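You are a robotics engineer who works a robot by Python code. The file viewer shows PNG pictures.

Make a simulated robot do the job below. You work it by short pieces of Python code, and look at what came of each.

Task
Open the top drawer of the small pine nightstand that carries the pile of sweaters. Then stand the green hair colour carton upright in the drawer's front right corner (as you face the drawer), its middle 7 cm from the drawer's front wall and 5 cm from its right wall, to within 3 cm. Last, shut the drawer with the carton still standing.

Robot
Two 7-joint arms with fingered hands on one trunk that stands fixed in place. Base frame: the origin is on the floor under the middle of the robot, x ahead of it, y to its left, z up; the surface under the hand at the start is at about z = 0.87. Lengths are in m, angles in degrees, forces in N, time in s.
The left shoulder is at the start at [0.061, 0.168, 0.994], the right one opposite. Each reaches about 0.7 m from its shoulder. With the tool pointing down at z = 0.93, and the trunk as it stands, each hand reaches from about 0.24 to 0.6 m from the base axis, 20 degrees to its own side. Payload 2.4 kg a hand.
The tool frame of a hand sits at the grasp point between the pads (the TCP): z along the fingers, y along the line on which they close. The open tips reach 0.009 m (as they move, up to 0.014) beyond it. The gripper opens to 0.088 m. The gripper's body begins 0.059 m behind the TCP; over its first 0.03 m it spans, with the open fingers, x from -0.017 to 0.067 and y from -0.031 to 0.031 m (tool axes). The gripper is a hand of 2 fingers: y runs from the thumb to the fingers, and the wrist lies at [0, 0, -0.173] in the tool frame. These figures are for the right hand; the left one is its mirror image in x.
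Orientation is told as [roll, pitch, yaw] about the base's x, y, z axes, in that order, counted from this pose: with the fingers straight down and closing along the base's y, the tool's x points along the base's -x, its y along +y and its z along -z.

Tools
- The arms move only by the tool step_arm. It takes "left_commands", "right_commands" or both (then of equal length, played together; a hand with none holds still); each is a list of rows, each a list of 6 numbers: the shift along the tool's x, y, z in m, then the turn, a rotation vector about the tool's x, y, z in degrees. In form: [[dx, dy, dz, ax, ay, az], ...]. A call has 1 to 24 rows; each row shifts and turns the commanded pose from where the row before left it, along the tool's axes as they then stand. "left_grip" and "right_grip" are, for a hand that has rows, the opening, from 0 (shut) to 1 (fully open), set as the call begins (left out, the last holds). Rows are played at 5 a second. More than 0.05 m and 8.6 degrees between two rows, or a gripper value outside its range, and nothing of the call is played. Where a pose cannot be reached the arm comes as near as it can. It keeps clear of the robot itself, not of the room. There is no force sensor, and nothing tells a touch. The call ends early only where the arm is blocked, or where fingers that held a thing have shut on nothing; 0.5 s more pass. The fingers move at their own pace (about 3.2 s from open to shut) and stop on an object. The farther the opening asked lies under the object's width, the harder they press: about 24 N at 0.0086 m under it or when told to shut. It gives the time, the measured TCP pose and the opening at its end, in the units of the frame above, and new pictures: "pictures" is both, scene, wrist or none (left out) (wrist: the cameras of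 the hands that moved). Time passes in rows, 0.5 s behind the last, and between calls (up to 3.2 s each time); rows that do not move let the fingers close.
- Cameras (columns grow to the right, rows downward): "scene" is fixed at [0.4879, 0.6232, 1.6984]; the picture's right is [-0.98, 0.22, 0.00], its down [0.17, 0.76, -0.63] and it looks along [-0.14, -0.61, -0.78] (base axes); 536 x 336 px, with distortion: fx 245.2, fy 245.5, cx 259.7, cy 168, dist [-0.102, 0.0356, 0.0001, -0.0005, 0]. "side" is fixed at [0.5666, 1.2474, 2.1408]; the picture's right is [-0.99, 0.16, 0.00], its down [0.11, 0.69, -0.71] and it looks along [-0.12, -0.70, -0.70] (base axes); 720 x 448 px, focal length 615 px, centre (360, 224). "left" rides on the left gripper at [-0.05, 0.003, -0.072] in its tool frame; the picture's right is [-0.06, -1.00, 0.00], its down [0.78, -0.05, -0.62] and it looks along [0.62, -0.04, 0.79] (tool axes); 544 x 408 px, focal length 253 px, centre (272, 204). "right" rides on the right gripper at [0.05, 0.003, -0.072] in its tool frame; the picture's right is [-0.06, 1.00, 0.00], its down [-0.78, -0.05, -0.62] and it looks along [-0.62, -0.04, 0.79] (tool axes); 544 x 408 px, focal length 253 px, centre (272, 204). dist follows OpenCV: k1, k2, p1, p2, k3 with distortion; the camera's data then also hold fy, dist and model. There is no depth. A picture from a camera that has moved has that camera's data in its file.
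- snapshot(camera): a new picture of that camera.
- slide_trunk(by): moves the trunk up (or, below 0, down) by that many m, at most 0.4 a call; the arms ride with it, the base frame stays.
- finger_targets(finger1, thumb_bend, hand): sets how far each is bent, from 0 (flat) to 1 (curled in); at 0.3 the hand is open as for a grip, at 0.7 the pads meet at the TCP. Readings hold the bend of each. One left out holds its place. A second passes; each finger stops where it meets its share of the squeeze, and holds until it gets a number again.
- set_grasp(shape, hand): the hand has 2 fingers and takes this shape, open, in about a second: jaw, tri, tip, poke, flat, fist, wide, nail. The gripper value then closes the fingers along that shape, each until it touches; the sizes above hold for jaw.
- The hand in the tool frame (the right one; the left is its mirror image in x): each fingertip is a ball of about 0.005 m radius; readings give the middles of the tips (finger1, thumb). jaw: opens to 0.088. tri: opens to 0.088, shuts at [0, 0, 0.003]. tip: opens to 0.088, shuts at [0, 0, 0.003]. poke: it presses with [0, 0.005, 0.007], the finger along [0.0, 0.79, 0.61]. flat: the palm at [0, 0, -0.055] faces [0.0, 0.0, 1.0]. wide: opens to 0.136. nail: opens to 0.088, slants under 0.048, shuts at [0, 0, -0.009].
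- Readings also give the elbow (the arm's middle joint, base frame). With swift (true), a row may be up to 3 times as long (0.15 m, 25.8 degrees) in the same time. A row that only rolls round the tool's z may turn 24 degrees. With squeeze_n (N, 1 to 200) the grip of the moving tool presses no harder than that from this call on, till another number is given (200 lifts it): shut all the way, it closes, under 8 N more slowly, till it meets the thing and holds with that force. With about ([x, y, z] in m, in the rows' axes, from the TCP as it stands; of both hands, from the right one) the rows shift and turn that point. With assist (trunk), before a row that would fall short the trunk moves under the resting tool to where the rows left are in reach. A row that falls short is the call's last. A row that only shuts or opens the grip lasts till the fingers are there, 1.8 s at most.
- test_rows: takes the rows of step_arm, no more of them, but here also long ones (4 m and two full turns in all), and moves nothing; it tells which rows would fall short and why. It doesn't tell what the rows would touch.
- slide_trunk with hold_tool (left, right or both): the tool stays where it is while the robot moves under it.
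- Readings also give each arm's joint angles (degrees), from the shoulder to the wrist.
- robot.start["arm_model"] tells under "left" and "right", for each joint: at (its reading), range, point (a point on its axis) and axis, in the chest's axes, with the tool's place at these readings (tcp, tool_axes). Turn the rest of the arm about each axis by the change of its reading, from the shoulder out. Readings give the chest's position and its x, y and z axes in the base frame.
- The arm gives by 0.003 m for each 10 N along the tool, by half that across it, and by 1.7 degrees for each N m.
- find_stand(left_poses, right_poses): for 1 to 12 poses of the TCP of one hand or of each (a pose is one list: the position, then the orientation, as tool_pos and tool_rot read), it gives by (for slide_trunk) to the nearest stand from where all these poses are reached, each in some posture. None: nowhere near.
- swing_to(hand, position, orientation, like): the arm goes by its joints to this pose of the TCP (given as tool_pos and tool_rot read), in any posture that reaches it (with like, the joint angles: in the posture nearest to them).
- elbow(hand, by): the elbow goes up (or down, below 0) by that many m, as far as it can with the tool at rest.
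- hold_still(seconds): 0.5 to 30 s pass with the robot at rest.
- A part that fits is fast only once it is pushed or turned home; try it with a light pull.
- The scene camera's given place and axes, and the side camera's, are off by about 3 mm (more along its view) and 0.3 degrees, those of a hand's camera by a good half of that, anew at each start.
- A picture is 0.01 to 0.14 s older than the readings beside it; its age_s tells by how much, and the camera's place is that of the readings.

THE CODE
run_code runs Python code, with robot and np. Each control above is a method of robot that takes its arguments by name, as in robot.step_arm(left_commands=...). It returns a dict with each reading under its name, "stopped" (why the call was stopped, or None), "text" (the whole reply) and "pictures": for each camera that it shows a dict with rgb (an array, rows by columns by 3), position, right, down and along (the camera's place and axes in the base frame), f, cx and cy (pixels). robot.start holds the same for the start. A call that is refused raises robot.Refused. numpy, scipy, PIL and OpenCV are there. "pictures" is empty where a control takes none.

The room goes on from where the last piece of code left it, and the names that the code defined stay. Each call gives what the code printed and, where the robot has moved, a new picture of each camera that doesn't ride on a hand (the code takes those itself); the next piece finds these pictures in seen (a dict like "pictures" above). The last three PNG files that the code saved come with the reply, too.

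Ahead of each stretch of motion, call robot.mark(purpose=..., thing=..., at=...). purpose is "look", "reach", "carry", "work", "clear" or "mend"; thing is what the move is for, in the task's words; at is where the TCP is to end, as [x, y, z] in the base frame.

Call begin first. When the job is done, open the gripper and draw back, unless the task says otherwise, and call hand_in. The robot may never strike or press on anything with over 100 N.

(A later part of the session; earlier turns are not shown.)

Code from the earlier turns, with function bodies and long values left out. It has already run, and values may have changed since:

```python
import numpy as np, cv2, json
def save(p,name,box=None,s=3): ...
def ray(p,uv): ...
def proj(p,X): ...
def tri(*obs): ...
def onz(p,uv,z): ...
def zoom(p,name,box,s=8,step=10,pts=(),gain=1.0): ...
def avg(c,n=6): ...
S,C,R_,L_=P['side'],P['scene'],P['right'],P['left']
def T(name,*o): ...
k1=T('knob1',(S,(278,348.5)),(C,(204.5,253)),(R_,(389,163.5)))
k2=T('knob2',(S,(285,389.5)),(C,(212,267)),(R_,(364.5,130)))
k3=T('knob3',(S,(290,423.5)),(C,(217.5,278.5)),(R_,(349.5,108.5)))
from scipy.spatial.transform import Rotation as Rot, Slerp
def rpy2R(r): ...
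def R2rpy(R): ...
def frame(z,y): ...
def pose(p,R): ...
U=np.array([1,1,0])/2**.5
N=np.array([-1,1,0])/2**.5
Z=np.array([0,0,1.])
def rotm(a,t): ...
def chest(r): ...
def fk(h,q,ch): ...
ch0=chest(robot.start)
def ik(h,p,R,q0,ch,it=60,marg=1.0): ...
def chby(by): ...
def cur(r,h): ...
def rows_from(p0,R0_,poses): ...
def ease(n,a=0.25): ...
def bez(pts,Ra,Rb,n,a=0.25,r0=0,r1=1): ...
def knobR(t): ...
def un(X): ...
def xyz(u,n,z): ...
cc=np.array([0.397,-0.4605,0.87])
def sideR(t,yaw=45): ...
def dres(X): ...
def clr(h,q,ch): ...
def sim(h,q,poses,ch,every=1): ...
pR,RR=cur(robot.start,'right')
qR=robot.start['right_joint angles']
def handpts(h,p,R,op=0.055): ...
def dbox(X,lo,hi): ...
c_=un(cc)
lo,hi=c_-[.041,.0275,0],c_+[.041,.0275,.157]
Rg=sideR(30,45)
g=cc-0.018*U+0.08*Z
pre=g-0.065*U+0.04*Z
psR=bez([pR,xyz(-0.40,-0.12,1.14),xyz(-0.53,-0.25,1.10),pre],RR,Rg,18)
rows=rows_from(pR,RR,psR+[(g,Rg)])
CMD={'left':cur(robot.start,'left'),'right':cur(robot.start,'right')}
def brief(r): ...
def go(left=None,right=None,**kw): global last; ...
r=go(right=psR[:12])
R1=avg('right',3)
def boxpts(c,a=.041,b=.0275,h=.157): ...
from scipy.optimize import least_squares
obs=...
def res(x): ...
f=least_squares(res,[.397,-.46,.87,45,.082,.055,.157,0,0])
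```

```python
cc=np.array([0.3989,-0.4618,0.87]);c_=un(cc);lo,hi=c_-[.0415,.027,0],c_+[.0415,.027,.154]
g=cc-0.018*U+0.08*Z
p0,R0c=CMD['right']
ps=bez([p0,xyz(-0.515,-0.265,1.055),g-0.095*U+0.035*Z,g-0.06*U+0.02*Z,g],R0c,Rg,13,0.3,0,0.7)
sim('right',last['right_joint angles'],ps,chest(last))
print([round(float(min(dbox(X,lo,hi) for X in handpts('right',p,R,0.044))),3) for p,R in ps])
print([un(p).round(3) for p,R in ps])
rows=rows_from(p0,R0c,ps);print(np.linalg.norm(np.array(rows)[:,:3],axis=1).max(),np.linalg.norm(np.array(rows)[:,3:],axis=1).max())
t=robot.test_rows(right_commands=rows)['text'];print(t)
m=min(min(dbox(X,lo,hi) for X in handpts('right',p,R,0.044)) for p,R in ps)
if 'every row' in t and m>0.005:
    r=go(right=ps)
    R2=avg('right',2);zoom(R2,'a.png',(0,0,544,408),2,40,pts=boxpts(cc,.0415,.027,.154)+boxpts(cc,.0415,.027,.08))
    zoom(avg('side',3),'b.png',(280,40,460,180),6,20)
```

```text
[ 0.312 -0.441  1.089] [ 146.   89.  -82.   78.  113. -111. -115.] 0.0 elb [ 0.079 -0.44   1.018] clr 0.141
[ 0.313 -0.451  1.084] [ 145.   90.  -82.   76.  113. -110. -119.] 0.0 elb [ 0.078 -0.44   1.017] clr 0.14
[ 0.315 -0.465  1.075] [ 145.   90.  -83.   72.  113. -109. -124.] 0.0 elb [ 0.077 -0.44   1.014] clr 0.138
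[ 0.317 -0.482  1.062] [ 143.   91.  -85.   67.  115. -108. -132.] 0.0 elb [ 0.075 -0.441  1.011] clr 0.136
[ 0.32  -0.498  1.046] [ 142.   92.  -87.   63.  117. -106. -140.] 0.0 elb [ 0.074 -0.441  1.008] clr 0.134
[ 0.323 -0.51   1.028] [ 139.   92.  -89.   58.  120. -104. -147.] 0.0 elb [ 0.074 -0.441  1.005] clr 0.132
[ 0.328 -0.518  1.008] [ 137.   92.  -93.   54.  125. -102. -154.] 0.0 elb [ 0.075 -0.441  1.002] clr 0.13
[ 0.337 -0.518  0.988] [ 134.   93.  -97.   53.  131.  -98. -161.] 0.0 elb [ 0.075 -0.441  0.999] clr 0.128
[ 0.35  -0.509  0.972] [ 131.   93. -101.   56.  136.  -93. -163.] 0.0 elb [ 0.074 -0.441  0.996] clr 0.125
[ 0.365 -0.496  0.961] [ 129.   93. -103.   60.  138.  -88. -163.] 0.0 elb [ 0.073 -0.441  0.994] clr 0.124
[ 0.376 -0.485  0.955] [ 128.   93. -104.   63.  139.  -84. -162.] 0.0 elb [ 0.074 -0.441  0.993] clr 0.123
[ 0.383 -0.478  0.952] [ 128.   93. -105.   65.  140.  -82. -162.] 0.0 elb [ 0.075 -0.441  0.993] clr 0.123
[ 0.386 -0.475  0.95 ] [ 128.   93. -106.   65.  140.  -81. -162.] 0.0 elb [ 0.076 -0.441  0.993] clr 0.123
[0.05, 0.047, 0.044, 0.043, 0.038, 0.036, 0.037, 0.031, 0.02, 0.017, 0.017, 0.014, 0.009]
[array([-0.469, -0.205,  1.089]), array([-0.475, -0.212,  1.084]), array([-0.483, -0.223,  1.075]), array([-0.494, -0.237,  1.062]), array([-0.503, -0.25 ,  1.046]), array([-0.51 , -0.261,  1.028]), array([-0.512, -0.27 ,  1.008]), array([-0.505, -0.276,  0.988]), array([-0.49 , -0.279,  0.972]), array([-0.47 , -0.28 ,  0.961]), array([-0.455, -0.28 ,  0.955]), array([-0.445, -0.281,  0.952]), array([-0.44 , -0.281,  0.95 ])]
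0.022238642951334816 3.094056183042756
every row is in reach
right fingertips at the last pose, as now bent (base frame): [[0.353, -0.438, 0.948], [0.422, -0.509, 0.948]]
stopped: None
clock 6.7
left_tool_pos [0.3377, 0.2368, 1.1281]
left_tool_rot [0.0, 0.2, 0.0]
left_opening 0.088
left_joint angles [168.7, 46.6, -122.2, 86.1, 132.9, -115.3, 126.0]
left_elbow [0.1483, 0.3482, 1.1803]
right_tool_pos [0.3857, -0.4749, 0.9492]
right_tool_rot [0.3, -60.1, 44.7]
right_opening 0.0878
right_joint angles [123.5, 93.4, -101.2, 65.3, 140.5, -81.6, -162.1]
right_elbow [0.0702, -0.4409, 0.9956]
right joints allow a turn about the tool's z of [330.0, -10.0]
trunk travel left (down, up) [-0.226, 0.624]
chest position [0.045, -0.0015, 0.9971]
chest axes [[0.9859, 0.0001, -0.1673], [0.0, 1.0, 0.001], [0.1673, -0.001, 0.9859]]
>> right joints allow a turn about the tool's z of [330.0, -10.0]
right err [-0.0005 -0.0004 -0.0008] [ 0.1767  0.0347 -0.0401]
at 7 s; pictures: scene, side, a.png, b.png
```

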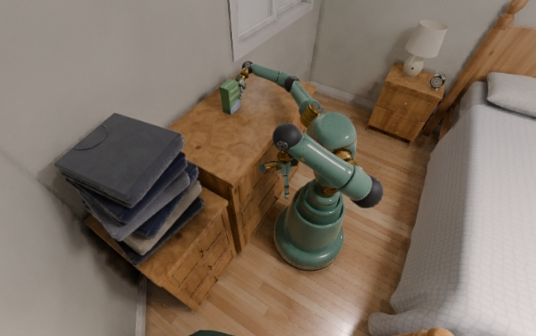

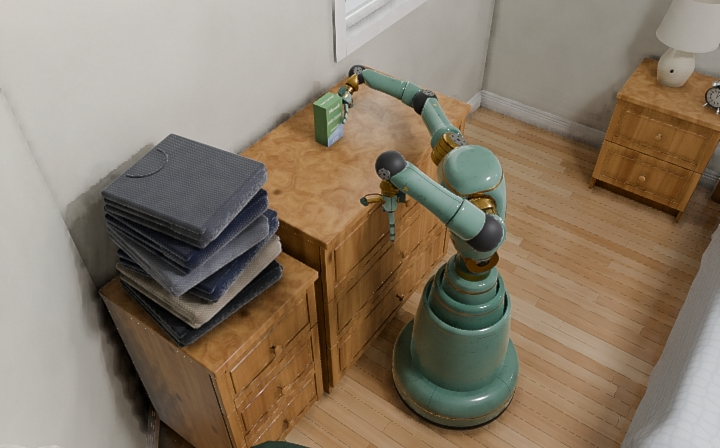

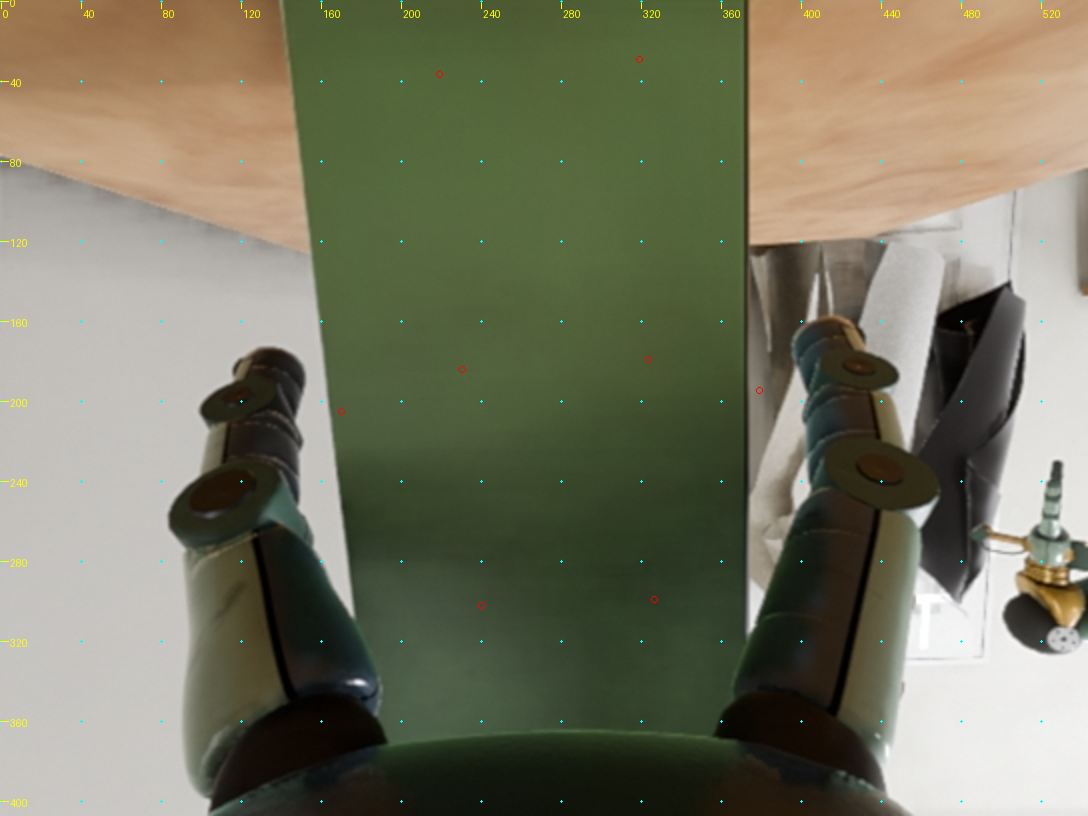

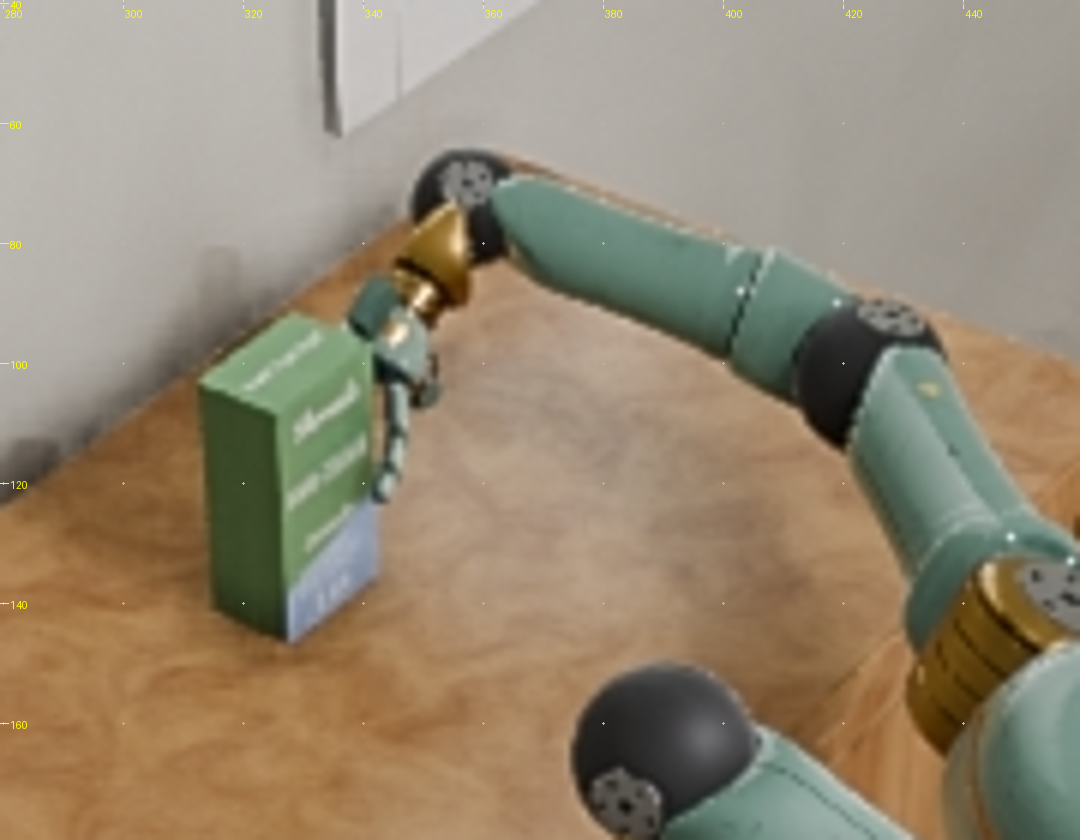

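```python
g=g-0.001*N
r=go(right=[(g,Rg)]*6,right_grip=0.0,squeeze_n=20)
print(r['right_fingertips'],r['right_bend'])
R3=avg('right',2);zoom(R3,'a.png',(0,0,544,408),2,40,pts=boxpts(cc,.0415,.027,.154)+boxpts(cc,.0415,.027,.08))
# plan the carry
by=-0.13
for (u,n,zb) in [(-0.03,0.085,0.80),(-0.01,0.085,0.80),(-0.01,0.085,0.82)]:
    H=xyz(u,n,zb);gh=H-0.018*U+0.08*Z;up=gh-by*Z
    ps=bez([g,g+0.10*Z,xyz(-0.22,-0.12,1.04),up],Rg,Rg,20)
    qs=sim('right',r['right_joint angles'],ps,chest(r),4)
    sim('right',qs[-1],[(gh,Rg)],chby(by))
    for tl in (0,10):
        Rh=frame(-Z*np.cos(np.radians(tl))-U*np.sin(np.radians(tl)),-N)
        sim('left',[135,26,-83,85,119,-112,22],[(H+0.18*Z,Rh),(H+0.132*Z,Rh)],chby(by))
    print()
```

```text
stopped: None
clock 9.9
left_tool_pos [0.3376, 0.2368, 1.1281]
left_tool_rot [0.0, 0.2, 0.0]
left_opening 0.088
left_joint angles [168.7, 46.6, -122.2, 86.1, 132.9, -115.3, 126.0]
left_elbow [0.1483, 0.3482, 1.1803]
right_tool_pos [0.3854, -0.4752, 0.9501]
right_tool_rot [0.3, -60.1, 44.8]
right_opening 0.0457
right_joint angles [123.5, 93.3, -101.1, 65.3, 140.4, -81.6, -162.0]
right_elbow [0.0751, -0.4399, 0.9918]
right joints allow a turn about the tool's z of [330.0, -10.0]
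trunk travel left (down, up) [-0.226, 0.624]
chest position [0.045, -0.0016, 0.9971]
chest axes [[0.9859, 0.0002, -0.1674], [0.0, 1.0, 0.0011], [0.1674, -0.001, 0.9859]]
>> right joints allow a turn about the tool's z of [330.0, -10.0]
right err [-0.0015  0.      0.0001] [0.1767 0.0349 0.0599]
[[-0.0002, 0.0269, 0.003], [0.0001, -0.0313, 0.0028]] [0.5, 0.48]
[ 0.387 -0.475  0.957] [ 124.   92. -101.   65.  140.  -82. -161.] 0.0 elb [ 0.078 -0.441  0.995] clr 0.125
[ 0.396 -0.401  1.015] [ 129.   94.  -94.   85.  132.  -76. -139.] 0.0 elb [ 0.071 -0.442  0.997] clr 0.126
[ 0.408 -0.26   1.031] [ 129.   89.  -93.  113.  121.  -58. -110.] 0.0 elb [ 0.088 -0.44   1.008] clr 0.133
[ 0.412 -0.117  1.026] [130.  71. -95. 128.  95. -45. -70.] 0.0 elb [ 0.16  -0.417  1.049] clr 0.154
[0.408 0.019 1.015] [129.  43. -96. 128.  67. -47. -30.] 0.0 elb [ 0.252 -0.333  1.098] clr 0.172
[0.405 0.061 1.01 ] [128.  33. -95. 126.  61. -50. -21.] 0.0 elb [ 0.276 -0.295  1.105] clr 0.175
[0.405 0.061 0.88 ] [131.  34. -93. 129.  61. -52. -19.] 0.0 elb [ 0.29  -0.296  0.974] clr 0.052
[0.418 0.074 0.98 ] [ 147.   22.  -97.   70.  127. -112.    8.] 0.0 elb [0.266 0.241 1.044] clr 0.285
[0.418 0.074 0.932] [ 144.   26.  -98.   82.  125. -105.   13.] 0.0 elb [0.272 0.263 1.027] clr 0.245
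[0.418 0.074 0.98 ] [ 145.   22.  -97.   65.  134. -113.    7.] 0.0 elb [0.272 0.244 1.036] clr 0.282
[0.418 0.074 0.932] [ 142.   27.  -99.   78.  132. -105.   10.] 0.0 elb [0.277 0.267 1.018] clr 0.244

[ 0.387 -0.475  0.957] [ 124.   92. -101.   65.  140.  -82. -161.] 0.0 elb [ 0.078 -0.441  0.995] clr 0.125
[ 0.397 -0.398  1.016] [ 129.   94.  -94.   85.  132.  -76. -139.] 0.0 elb [ 0.072 -0.442  0.997] clr 0.126
[ 0.411 -0.253  1.031] [ 129.   88.  -93.  113.  120.  -57. -109.] 0.0 elb [ 0.092 -0.44   1.01 ] clr 0.135
[ 0.419 -0.107  1.026] [130.  68. -96. 127.  93. -44. -68.] 0.0 elb [ 0.17  -0.412  1.054] clr 0.156
[0.42  0.032 1.015] [128.  39. -96. 125.  66. -46. -30.] 0.0 elb [ 0.262 -0.32   1.1  ] clr 0.173
[0.419 0.075 1.01 ] [127.  30. -96. 121.  61. -48. -23.] 0.0 elb [ 0.283 -0.28   1.106] clr 0.176
[0.419 0.075 0.88 ] [130.  30. -94. 124.  61. -51. -20.] 0.0 elb [ 0.298 -0.281  0.974] clr 0.054
[0.432 0.088 0.98 ] [ 147.   22. -100.   66.  126. -112.    4.] 0.0 elb [0.267 0.242 1.043] clr 0.285
[0.432 0.088 0.932] [ 144.   27. -101.   79.  125. -105.    8.] 0.0 elb [0.271 0.264 1.026] clr 0.246
[0.432 0.088 0.98 ] [ 148.   21. -105.   61.  137. -112.   -0.] 0.0 elb [0.268 0.24  1.042] clr 0.285
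[0.432 0.088 0.932] [ 145.   27. -106.   73.  135. -104.    3.] 0.0 elb [0.271 0.265 1.027] clr 0.247

[ 0.387 -0.475  0.957] [ 124.   92. -101.   65.  140.  -82. -161.] 0.0 elb [ 0.078 -0.441  0.995] clr 0.125
[ 0.397 -0.399  1.016] [ 129.   93.  -94.   85.  132.  -76. -139.] 0.0 elb [ 0.072 -0.442  0.997] clr 0.127
[ 0.411 -0.254  1.034] [ 130.   88.  -93.  113.  120.  -57. -109.] 0.0 elb [ 0.093 -0.439  1.011] clr 0.135
[ 0.419 -0.108  1.035] [131.  68. -95. 126.  95. -45. -69.] 0.0 elb [ 0.171 -0.411  1.058] clr 0.157
[0.42  0.031 1.032] [131.  39. -96. 123.  71. -46. -32.] 0.0 elb [ 0.257 -0.319  1.11 ] clr 0.176
[0.419 0.075 1.03 ] [130.  29. -95. 119.  67. -48. -25.] 0.0 elb [ 0.277 -0.279  1.119] clr 0.18
[0.419 0.075 0.9  ] [134.  30. -93. 122.  66. -50. -23.] 0.0 elb [ 0.29  -0.281  0.988] clr 0.06
[0.432 0.088 1.   ] [ 153.   18. -109.   60.  132. -112.   -2.] 0.0 elb [0.254 0.225 1.061] clr 0.302
[0.432 0.088 0.952] [ 151.   23. -110.   74.  131. -104.    3.] 0.0 elb [0.257 0.251 1.049] clr 0.265
[0.432 0.088 1.   ] [ 154.   16. -118.   53.  146. -113.   -7.] 0.0 elb [0.254 0.218 1.062] clr 0.301
[0.432 0.088 0.952] [ 153.   22. -119.   69.  145. -102.   -4.] 0.0 elb [0.254 0.246 1.054] clr 0.266
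at 10 s; pictures: scene, side, a.png
```

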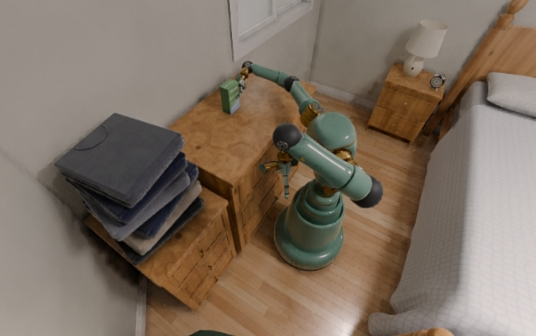

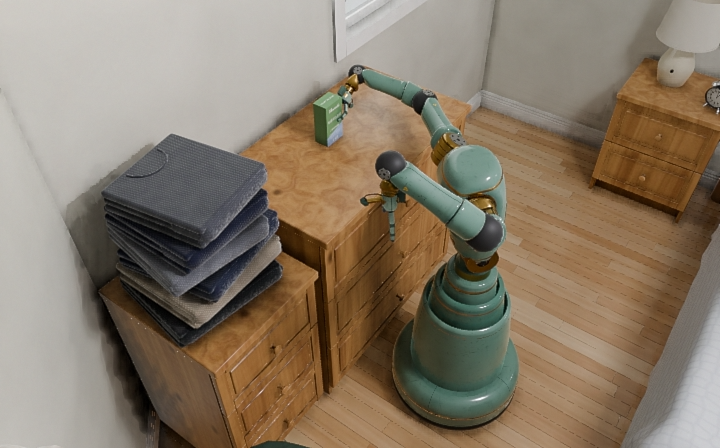

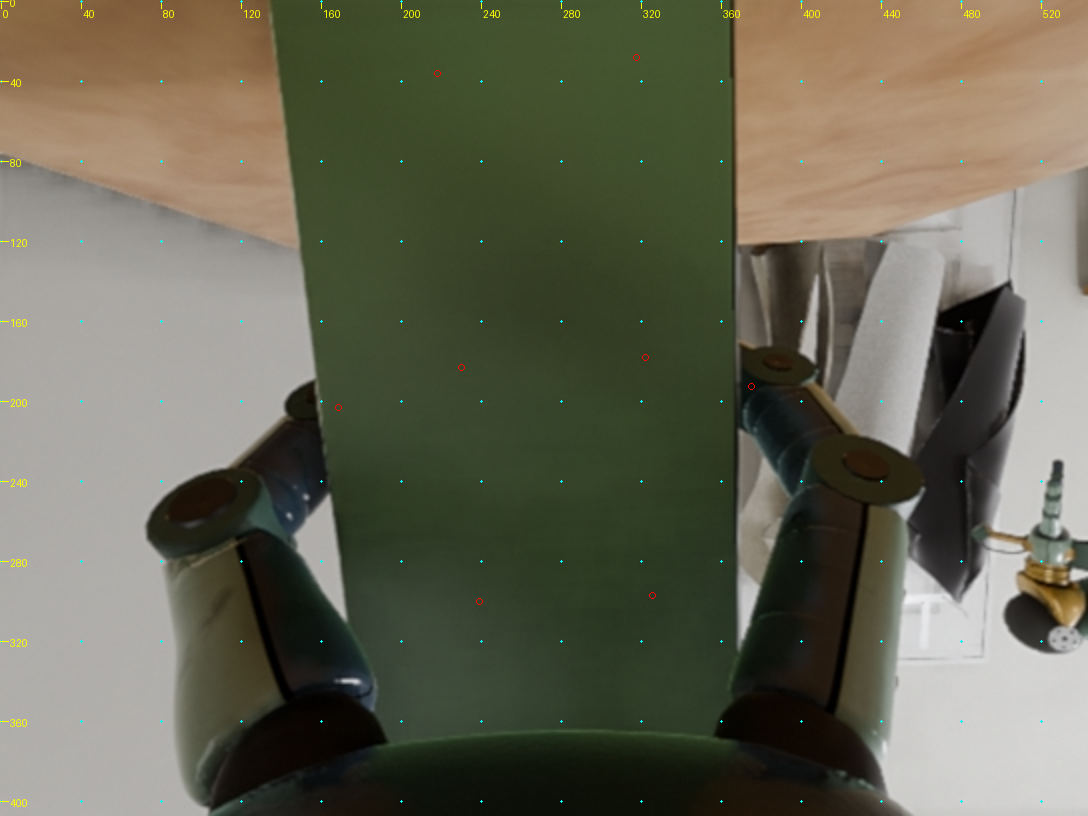

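```python
by=-0.125
def quiet(h,q,ps,ch):
    E=0
    for p,R in ps:q,e=ik(h,p,R,q,ch);E=max(E,e)
    return q,E
for hd in (45,30):
  hv=np.array([np.cos(np.radians(hd)),np.sin(np.radians(hd)),0]);Rr=sideR(30,hd)
  for (u,n,zb) in [(-0.01,0.085,0.83),(-0.01,0.12,0.83),(0.02,0.12,0.83),(0.02,0.15,0.83),(-0.01,0.15,0.83),(0.05,0.12,0.83)]:
    H=xyz(u,n,zb);gh=H-0.018*hv+0.08*Z;up=gh-by*Z
    ps=bez([g,g+0.10*Z,xyz(-0.25,-0.10,1.05),up],Rg,Rr,20)
    q,E=quiet('right',r['right_joint angles'],ps,chest(r))
    t=robot.test_rows(right_commands=rows_from(g,Rg,ps))['text'].split('\n')[0]
    print(hd,u,n,zb,t)
    sim('right',q,[(gh,Rr)],chby(by))
    Rh=frame(-Z,-np.cross(Z,hv))
    sim('left',[135,26,-83,85,119,-112,22],[(H+0.14*Z+0.07*hv,Rh),(H+0.132*Z,Rh)],chby(by))
```

```text
45 -0.01 0.085 0.83 every row is in reach
[0.419 0.075 0.91 ] [133.  30. -92. 121.  67. -51. -24.] 0.0 elb [ 0.29  -0.281  0.993] clr 0.065
[0.481 0.138 0.97 ] [ 143.   21. -103.   53.  119. -114.  -12.] 0.0 elb [0.281 0.24  1.031] clr 0.282
[0.432 0.088 0.962] [ 146.   24. -100.   73.  125. -109.    6.] 0.0 elb [0.269 0.253 1.04 ] clr 0.272
45 -0.01 0.12 0.83 every row is in reach
[0.394 0.1   0.91 ] [135.  25. -91. 123.  65. -55. -17.] 0.0 elb [ 0.295 -0.257  1.003] clr 0.072
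[0.457 0.162 0.97 ] [ 147.   29. -105.   64.  122. -112.   -9.] 0.0 elb [0.261 0.277 1.035] clr 0.301
[0.407 0.113 0.962] [ 150.   31. -103.   82.  128. -108.    7.] 0.0 elb [0.248 0.284 1.043] clr 0.285
45 0.02 0.12 0.83 every row is in reach
[0.416 0.121 0.91 ] [133.  20. -92. 116.  65. -53. -19.] 0.0 elb [ 0.303 -0.236  1.001] clr 0.074
[0.478 0.183 0.97 ] [ 146.   27. -110.   55.  121. -112.  -18.] 0.0 elb [0.267 0.266 1.035] clr 0.306
[0.428 0.134 0.962] [ 150.   31. -108.   76.  128. -107.   -0.] 0.0 elb [0.248 0.283 1.044] clr 0.289
45 0.02 0.15 0.83 every row is in reach
[0.394 0.142 0.91 ] [134.  15. -90. 116.  63. -56. -14.] 0.0 elb [ 0.304 -0.214  1.008] clr 0.08
[0.457 0.205 0.97 ] [ 149.   33. -111.   64.  122. -112.  -16.] 0.0 elb [0.248 0.295 1.036] clr 0.323
[0.407 0.155 0.962] [ 154.   37. -109.   83.  128. -108.    1.] 0.0 elb [0.23  0.307 1.043] clr 0.301
45 -0.01 0.15 0.83 every row is in reach
[0.373 0.121 0.91 ] [136.  20. -89. 124.  64. -58. -11.] 0.0 elb [ 0.297 -0.234  1.012] clr 0.079
[0.435 0.183 0.97 ] [ 150.   35. -107.   72.  123. -112.   -8.] 0.0 elb [0.242 0.303 1.035] clr 0.316
[0.386 0.134 0.962] [ 154.   37. -105.   89.  130. -107.    8.] 0.0 elb [0.229 0.308 1.044] clr 0.298
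45 0.05 0.12 0.83 every row is in reach
[0.437 0.142 0.91 ] [132.  15. -93. 108.  65. -51. -22.] 0.0 elb [ 0.31  -0.214  0.999] clr 0.076
[0.499 0.205 0.97 ] [ 144.   22. -116.   42.  122. -113.  -28.] 0.0 elb [0.278 0.247 1.032] clr 0.305
[0.45  0.155 0.962] [ 151.   29. -113.   69.  128. -107.   -8.] 0.0 elb [0.25  0.278 1.045] clr 0.295
30 -0.01 0.085 0.83 every row is in reach
[0.416 0.079 0.91 ] [134.  23. -90. 122.  61. -69.  -7.] 0.0 elb [ 0.299 -0.247  1.003] clr 0.073
[0.492 0.123 0.97 ] [ 142.   16. -107.   46.  121. -113.  -30.] 0.0 elb [0.287 0.216 1.033] clr 0.271
[0.432 0.088 0.962] [ 148.   24. -104.   73.  128. -107.  -10.] 0.0 elb [0.264 0.252 1.045] clr 0.273
30 -0.01 0.12 0.83 every row is in reach
[0.391 0.104 0.91 ] [136.  16. -89. 122.  62. -72.  -1.] 0.0 elb [ 0.3   -0.219  1.014] clr 0.082
[0.468 0.148 0.97 ] [ 144.   26. -102.   60.  119. -114.  -24.] 0.0 elb [0.273 0.26  1.031] clr 0.291
[0.407 0.113 0.962] [ 148.   31.  -99.   82.  126. -109.   -6.] 0.0 elb [0.253 0.285 1.037] clr 0.285
30 0.02 0.12 0.83 every row is in reach
[0.413 0.125 0.91 ] [134.  12. -90. 115.  61. -70.  -4.] 0.0 elb [ 0.306 -0.2    1.01 ] clr 0.083
[0.489 0.169 0.97 ] [ 143.   23. -108.   49.  119. -114.  -33.] 0.0 elb [0.278 0.248 1.031] clr 0.294
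[0.428 0.134 0.962] [ 149.   31. -105.   76.  126. -109.  -14.] 0.0 elb [0.251 0.285 1.039] clr 0.289
30 0.02 0.15 0.83 every row is in reach
[0.391 0.146 0.91 ] [136.   7. -89. 114.  62. -73.  -0.] 0.0 elb [ 0.303 -0.176  1.017] clr 0.092
[0.468 0.19  0.97 ] [ 147.   30. -109.   59.  121. -113.  -31.] 0.0 elb [0.26  0.28  1.033] clr 0.312
[0.407 0.155 0.962] [ 152.   37. -107.   83.  127. -109.  -13.] 0.0 elb [0.233 0.309 1.039] clr 0.301
30 -0.01 0.15 0.83 every row is in reach
[0.37  0.125 0.91 ] [138.  11. -87. 122.  63. -75.   3.] 0.0 elb [ 0.298 -0.193  1.024] clr 0.091
[0.446 0.169 0.97 ] [ 147.   32. -104.   68.  121. -113.  -22.] 0.0 elb [0.256 0.289 1.032] clr 0.307
[0.386 0.134 0.962] [ 151.   37. -101.   89.  128. -109.   -5.] 0.0 elb [0.235 0.309 1.037] clr 0.298
30 0.05 0.12 0.83 every row is in reach
[0.434 0.146 0.91 ] [133.   8. -91. 107.  60. -68.  -7.] 0.0 elb [ 0.311 -0.18   1.005] clr 0.085
[0.51 0.19 0.97] [ 143.   16. -121.   33.  126. -113.  -47.] 0.0 elb [0.288 0.221 1.03 ] clr 0.289
[0.45  0.155 0.962] [ 154.   28. -119.   69.  131. -105.  -25.] 0.0 elb [0.244 0.274 1.053] clr 0.295
at 10 s; pictures: scene, side
```

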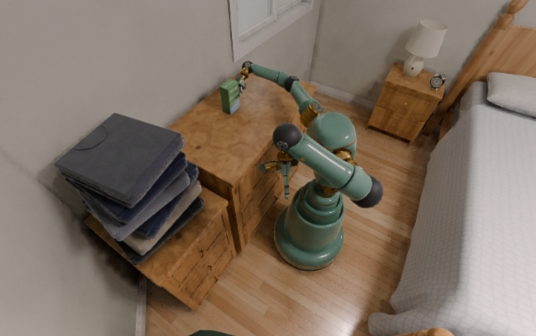

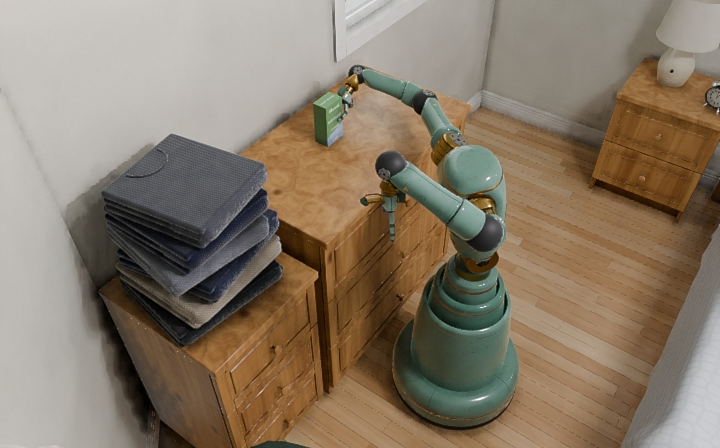

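```python
hd=30;hv=np.array([np.cos(np.radians(hd)),np.sin(np.radians(hd)),0]);hn=np.cross(Z,hv);Rr=sideR(30,hd)
H=xyz(-0.01,0.12,0.83);gh=H-0.018*hv+0.08*Z;up=gh-by*Z
psR=bez([g,g+0.11*Z,xyz(-0.25,-0.10,1.05),up],Rg,Rr,24)
Rk=knobR(30);preK=k1+0.075*N+0.025*Z
pL,RL=CMD['left']
psL=bez([pL,k1+0.15*N+0.27*Z-0.04*U,preK-by*Z],RL,Rk,24)
sim('left',last['left_joint angles'],psL,chest(last),4)
rl,rr=rows_from(pL,RL,psL),rows_from(*CMD['right'],psR)
def mx(rows):return np.linalg.norm(np.array(rows)[:,:3],axis=1).max(),np.linalg.norm(np.array(rows)[:,3:],axis=1).max()
print(mx(rl),mx(rr),[un(p).round(3) for p,R in psR[:6]])
t=robot.test_rows(left_commands=rl,right_commands=rr)['text'];print(t)
if 'every row' in t:
    robot.mark(purpose='carry',thing='green hair colour carton',at=[float(a) for a in gh])
    r=go(left=psL,right=psR)
    L1=avg('left',3);zoom(L1,'a.png',(0,0,544,408),2,40,pts=[k1,k2,k3])
    R4=avg('right',2);zoom(R4,'b.png',(0,0,544,408),2,40)
    print(clr('right',r['right_joint angles'],chest(r)))
    sim('right',r['right_joint angles'],[(gh,Rr)],chby(by))
```

```text
[0.339 0.237 1.124] [ 168.   47. -122.   87.  132. -114.  125.] 0.0 elb [0.148 0.348 1.176] clr 0.405
[0.371 0.242 1.08 ] [ 164.   54. -123.   94.  125. -102.  120.] 0.0 elb [0.151 0.37  1.15 ] clr 0.405
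[0.424 0.25  1.005] [ 155.   63. -124.  102.  114.  -81.  110.] 0.0 elb [0.156 0.396 1.104] clr 0.402
[0.476 0.254 0.929] [ 141.   67. -126.  101.  109.  -57.   95.] 0.0 elb [0.166 0.406 1.066] clr 0.354
[0.529 0.254 0.854] [ 119.   65. -121.   90.  120.  -34.   66.] 0.0 elb [0.196 0.4   1.028] clr 0.325
[0.575 0.248 0.787] [ 89.  56. -98.  69. 146. -31.  23.] 0.0 elb [0.232 0.374 0.959] clr 0.321
[0.588 0.244 0.768] [ 81.  51. -91.  59. 152. -35.  11.] 0.0 elb [0.244 0.358 0.934] clr 0.323
(np.float64(0.022981555246163004), np.float64(3.854306270882156)) (np.float64(0.0322817116350697), np.float64(0.7826086956521762)) [array([-0.44 , -0.281,  0.956]), array([-0.438, -0.28 ,  0.967]), array([-0.433, -0.275,  0.982]), array([-0.423, -0.265,  0.998]), array([-0.406, -0.249,  1.013]), array([-0.384, -0.228,  1.024])]
every row is in reach
left fingertips at the last pose, as now bent (base frame): [[0.626, 0.278, 0.767], [0.556, 0.208, 0.767]]
right fingertips at the last pose, as now bent (base frame): [[0.38, 0.127, 1.034], [0.409, 0.077, 1.034]]
stopped: None
clock 15.8
left_tool_pos [0.5898, 0.2449, 0.7695]
left_tool_rot [0.6, -60.1, -45.4]
left_opening 0.088
left_joint angles [78.7, 51.4, -84.9, 60.7, 144.7, -35.0, 14.6]
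left_elbow [0.2395, 0.3631, 0.9328]
right_tool_pos [0.3905, 0.1036, 1.035]
right_tool_rot [-0.1, -60.0, 30.4]
right_opening 0.0458
right_joint angles [132.5, 17.5, -89.7, 121.2, 61.7, -70.3, -3.1]
right_elbow [0.2843, -0.2224, 1.1372]
left joints allow a turn about the tool's z of [200.0, -160.0]
right joints allow a turn about the tool's z of [220.0, -190.0]
trunk travel left (down, up) [-0.226, 0.624]
chest position [0.0447, 0.0019, 0.9965]
chest axes [[0.9857, -0.0002, -0.1684], [0.0, 1.0, -0.0012], [0.1684, 0.0012, 0.9857]]
>> left joints allow a turn about the tool's z of [200.0, -160.0]
>> right joints allow a turn about the tool's z of [220.0, -190.0]
left err [0.0017 0.0007 0.0019] [ 0.1401 -0.283   0.1199]
right err [-0.001  -0.0002  0.    ] [-0.0432 -0.0252  0.3134]
0.18945722819712535
[0.391 0.104 0.91 ] [135.  16. -88. 122.  62. -73.  -2.] 0.0 elb [ 0.301 -0.219  1.013] clr 0.082
at 16 s; pictures: scene, side, a.png, b.png
```

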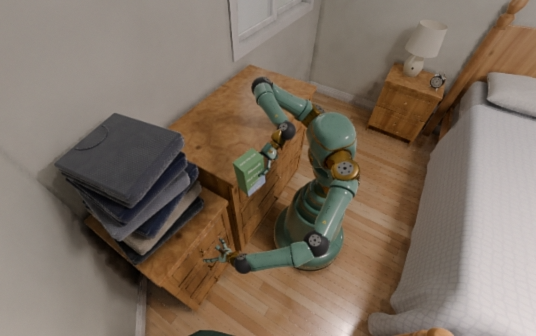

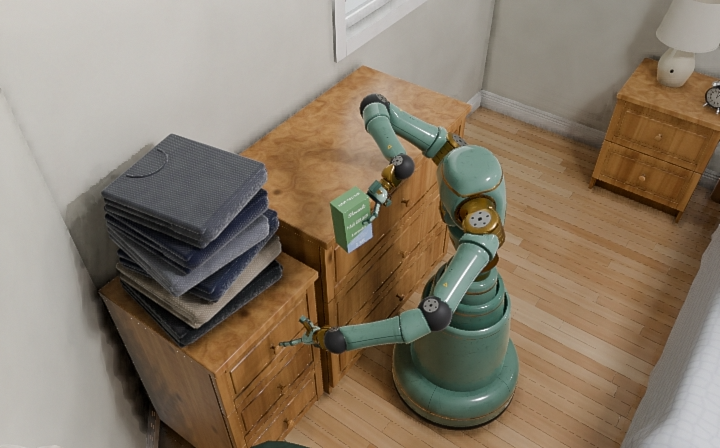

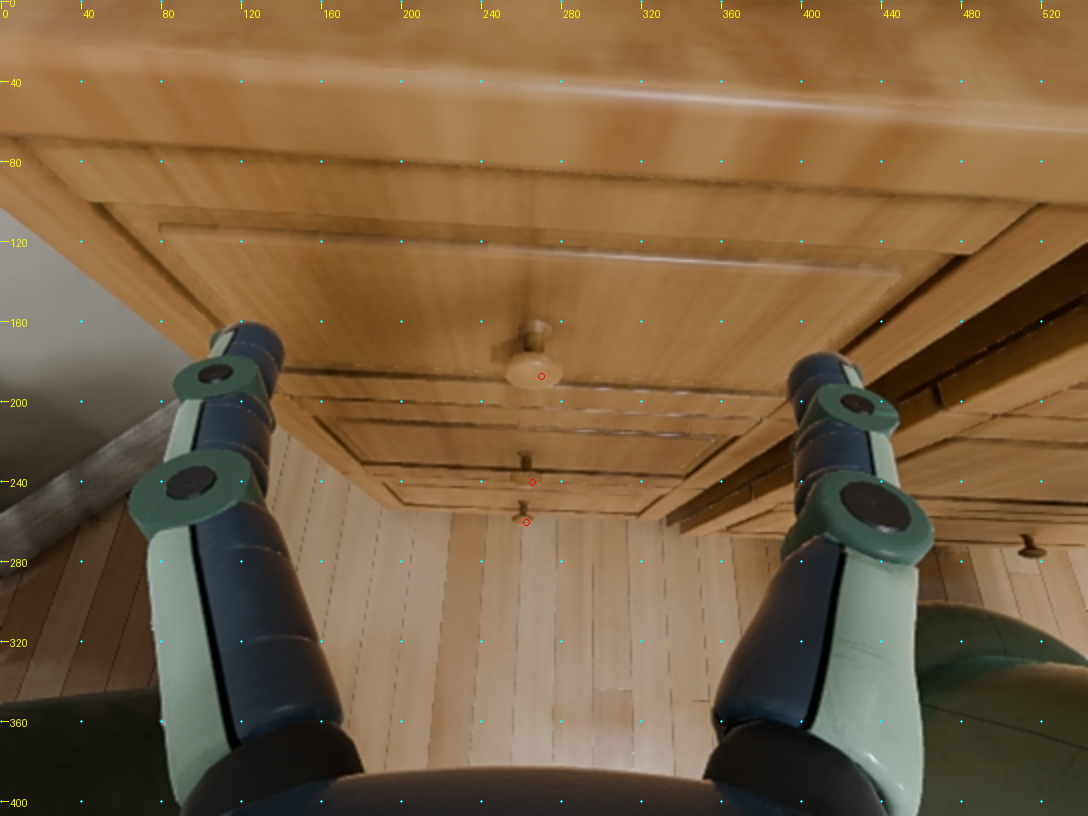

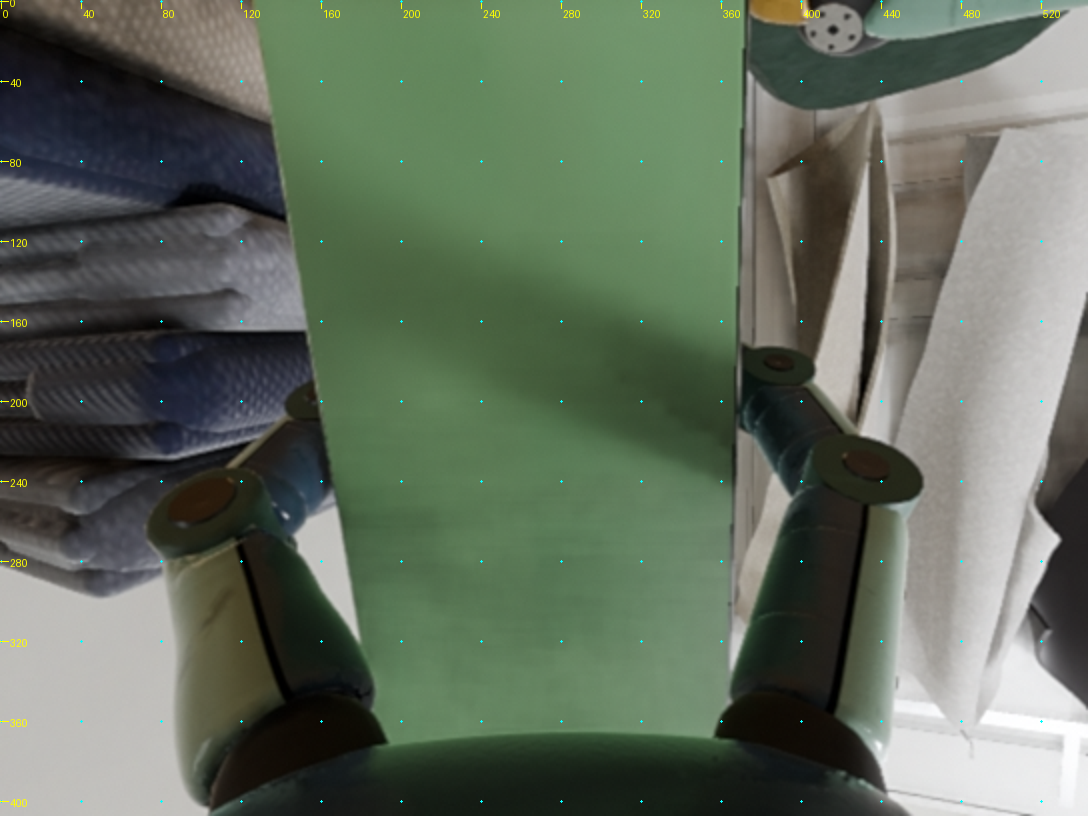

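```python
def edges(p):
    a=np.asarray(p['rgb']).astype(float);gr=(a[...,1]-np.maximum(a[...,0],a[...,2]))/(a.sum(2)/3+5)
    out=[]
    for v in (30,60,90,120,150):
        m=gr[v-2:v+3].mean(0);th=0.5*m[230:290].mean();l=260
        while m[l]>th:l-=1
        rr=260
        while m[rr]>th:rr+=1
        out.append((v,l+.5,rr-.5))
    return out
def face(p,tcp,h,w=0.0535):
    n=np.cross(Z,h);res=[]
    for v,l,rr in edges(p):
        res.append((v,l,rr))
    res=np.array(res);fl=np.polyfit(res[:,0],res[:,1],1);fr=np.polyfit(res[:,0],res[:,2],1)
    def plane(f):
        o,a=ray(p,(np.polyval(f,0),0));o,b=ray(p,(np.polyval(f,200),200));m=np.cross(a,b);return o,m/np.linalg.norm(m)
    o,ml=plane(fl);o,mr=plane(fr);out=[]
    for z in (-0.05,-0.03,0.0):
        A=np.array([ml,mr,Z]);b=np.array([ml@(o+n*w/2),mr@(o-n*w/2),tcp[2]+z]);X=np.linalg.solve(A,b)-tcp;out.append((X@h,X@n,z))
    d=np.cross(ml,mr);d*=np.sign(d[2]);print(res.tolist(),np.array(out).round(4).tolist(),'tilt',np.degrees(np.arctan2(d@h,d[2])),np.degrees(np.arctan2(d@n,d[2])))
face(R2,g,U);face(R3,g,U);face(R4,up,hv)
S2=avg('side');C2=avg('scene')
def boxp(c,h,tilt=0,piv=None,a=.0415,b=.027,ht=.154):
    n=np.cross(Z,h);Rt=rotm(n,np.radians(tilt));piv=c if piv is None else piv
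    return [piv+Rt@(c+i*a*h+j*b*n+k*ht*Z-piv) for i in(-1,1) for j in(-1,1) for k in(0,1)]
B=boxp(H-by*Z-0.002*hn,hv)
zoom(S2,'a.png',(315,165,415,265),10,10,pts=B);zoom(C2,'b.png',(220,130,300,210),12,10,pts=B)
```

```text
[[30.0, 145.5, 371.5], [60.0, 148.5, 371.5], [90.0, 152.5, 371.5], [120.0, 155.5, 372.5], [150.0, 158.5, 371.5]] [[-0.0231, -0.0006, -0.05], [-0.0233, -0.0006, -0.03], [-0.0237, -0.0006, 0.0]] tilt -0.680166624940793 -0.10661276998024369
[[30.0, 139.5, 364.5], [60.0, 143.5, 365.5], [90.0, 146.5, 365.5], [120.0, 150.5, 366.5], [150.0, 153.5, 366.5]] [[-0.0235, -0.0014, -0.05], [-0.024, -0.0013, -0.03], [-0.0246, -0.0011, 0.0]] tilt -1.2731580372438571 0.36034918012083295
[[30.0, 131.5, 372.5], [60.0, 136.5, 371.5], [90.0, 141.5, 370.5], [120.0, 146.5, 369.5], [150.0, 151.5, 368.5]] [[-0.0278, -0.0026, -0.05], [-0.0258, -0.0026, -0.03], [-0.0229, -0.0025, 0.0]] tilt 5.628409879304968 0.14433553715923042
at 16 s; pictures: a.png, b.png
```

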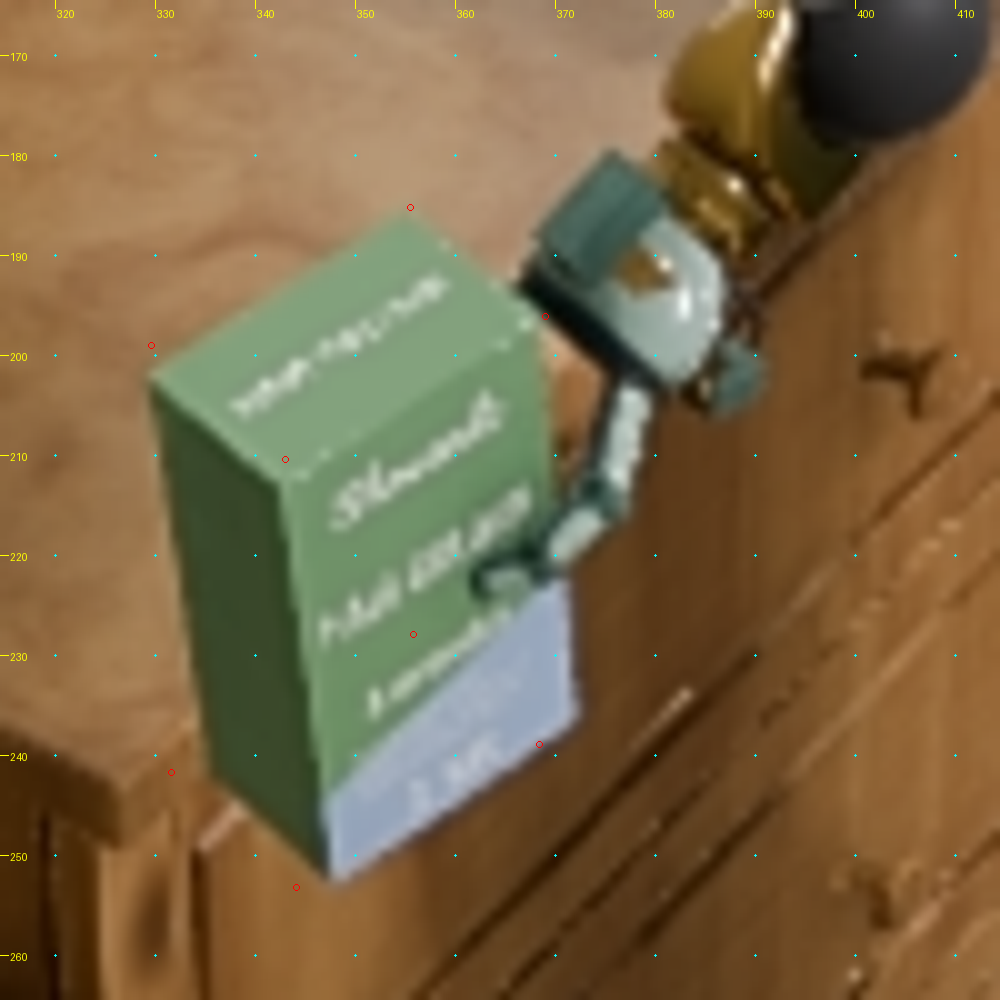

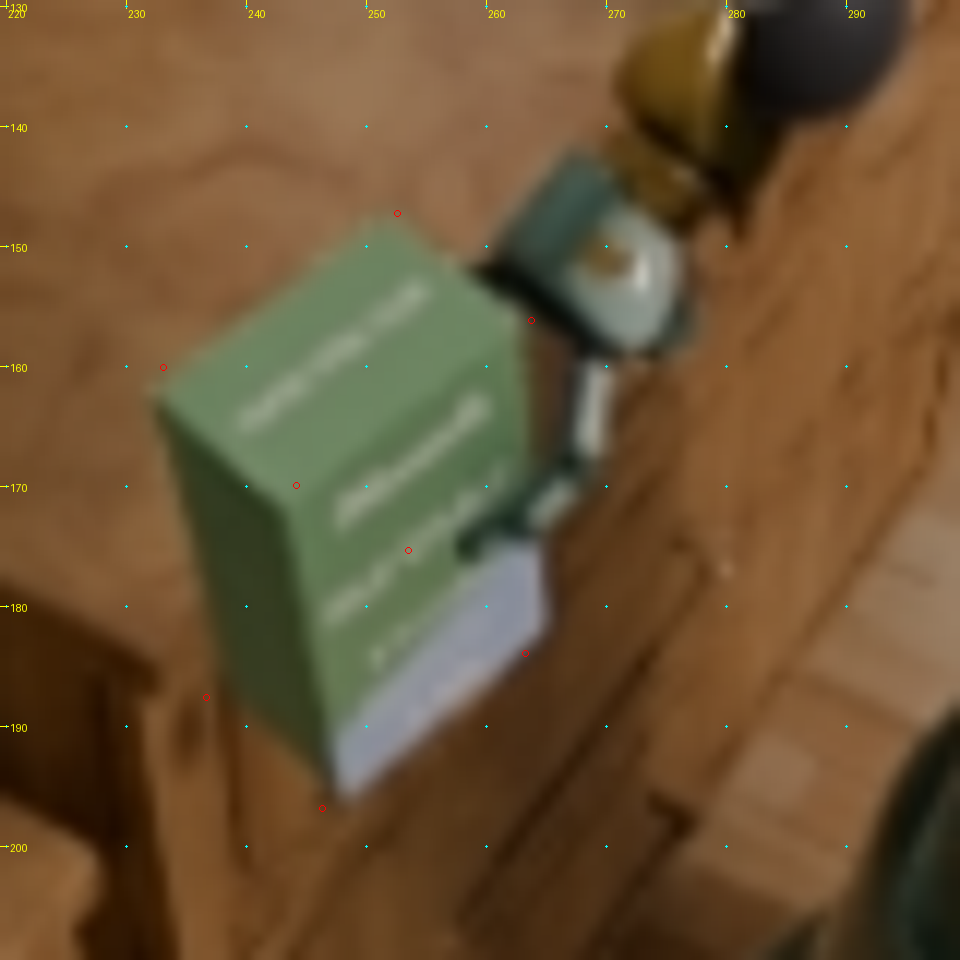

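```python
robot.mark(purpose='reach',thing='top drawer of the nightstand',at=[float(a) for a in k1])
r=robot.slide_trunk(by=by);last=r;brief(r)
print(clr('right',r['right_joint angles'],chest(r)))
for h in CMD:
    p,R=cur(r,h);print(h,p-CMD[h][0],Rot.from_matrix(R@CMD[h][1].T).as_rotvec(degrees=True))
L2=avg('left',3);R5=avg('right',2);face(R5,cur(r,'right')[0],hv)
zoom(L2,'a.png',(0,0,544,408),2,40,pts=[k1,k2,k3])
zoom(L1,'b.png',(230,145,310,210),12,10)
u,v=proj(L2,k1).astype(int);zoom(L2,'c.png',(u-60,max(v-70,0),u+60,v+50),8,10)
```

```text
stopped: the arm was blocked; the commanded pose is now the measured one
clock 18.7
left_tool_pos [0.5881, 0.2448, 0.6433]
left_tool_rot [-0.1, -59.6, -45.1]
left_opening 0.088
left_joint angles [55.4, 47.6, -32.8, 72.2, 100.0, -49.4, 35.8]
left_elbow [0.2294, 0.3566, 0.7359]
right_tool_pos [0.3901, 0.1031, 0.9112]
right_tool_rot [-0.2, -59.8, 30.0]
right_opening 0.0458
right_joint angles [121.7, 13.1, -71.2, 125.1, 55.8, -91.5, -9.1]
right_elbow [0.3442, -0.2035, 0.9498]
trunk travel left (down, up) [-0.102, 0.748]
chest position [0.0733, 0.0023, 0.8746]
chest axes [[0.9609, -0.0003, -0.2769], [0.0, 1.0, -0.0013], [0.2769, 0.0012, 0.9609]]
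0.04857114362200751
left [-0.      0.0006 -0.1243] [ 0.2476  0.3182 -0.1864]
right [-0.0014 -0.0007 -0.1238] [-0.1869  0.1231 -0.173 ]
[[30.0, 131.5, 372.5], [60.0, 136.5, 372.5], [90.0, 142.5, 370.5], [120.0, 147.5, 369.5], [150.0, 151.5, 368.5]] [[-0.0274, -0.0026, -0.05], [-0.0251, -0.0026, -0.03], [-0.0218, -0.0025, 0.0]] tilt 6.312003539406342 0.0899769688673037
at 19 s; pictures: scene, side, a.png, b.png, c.png
```

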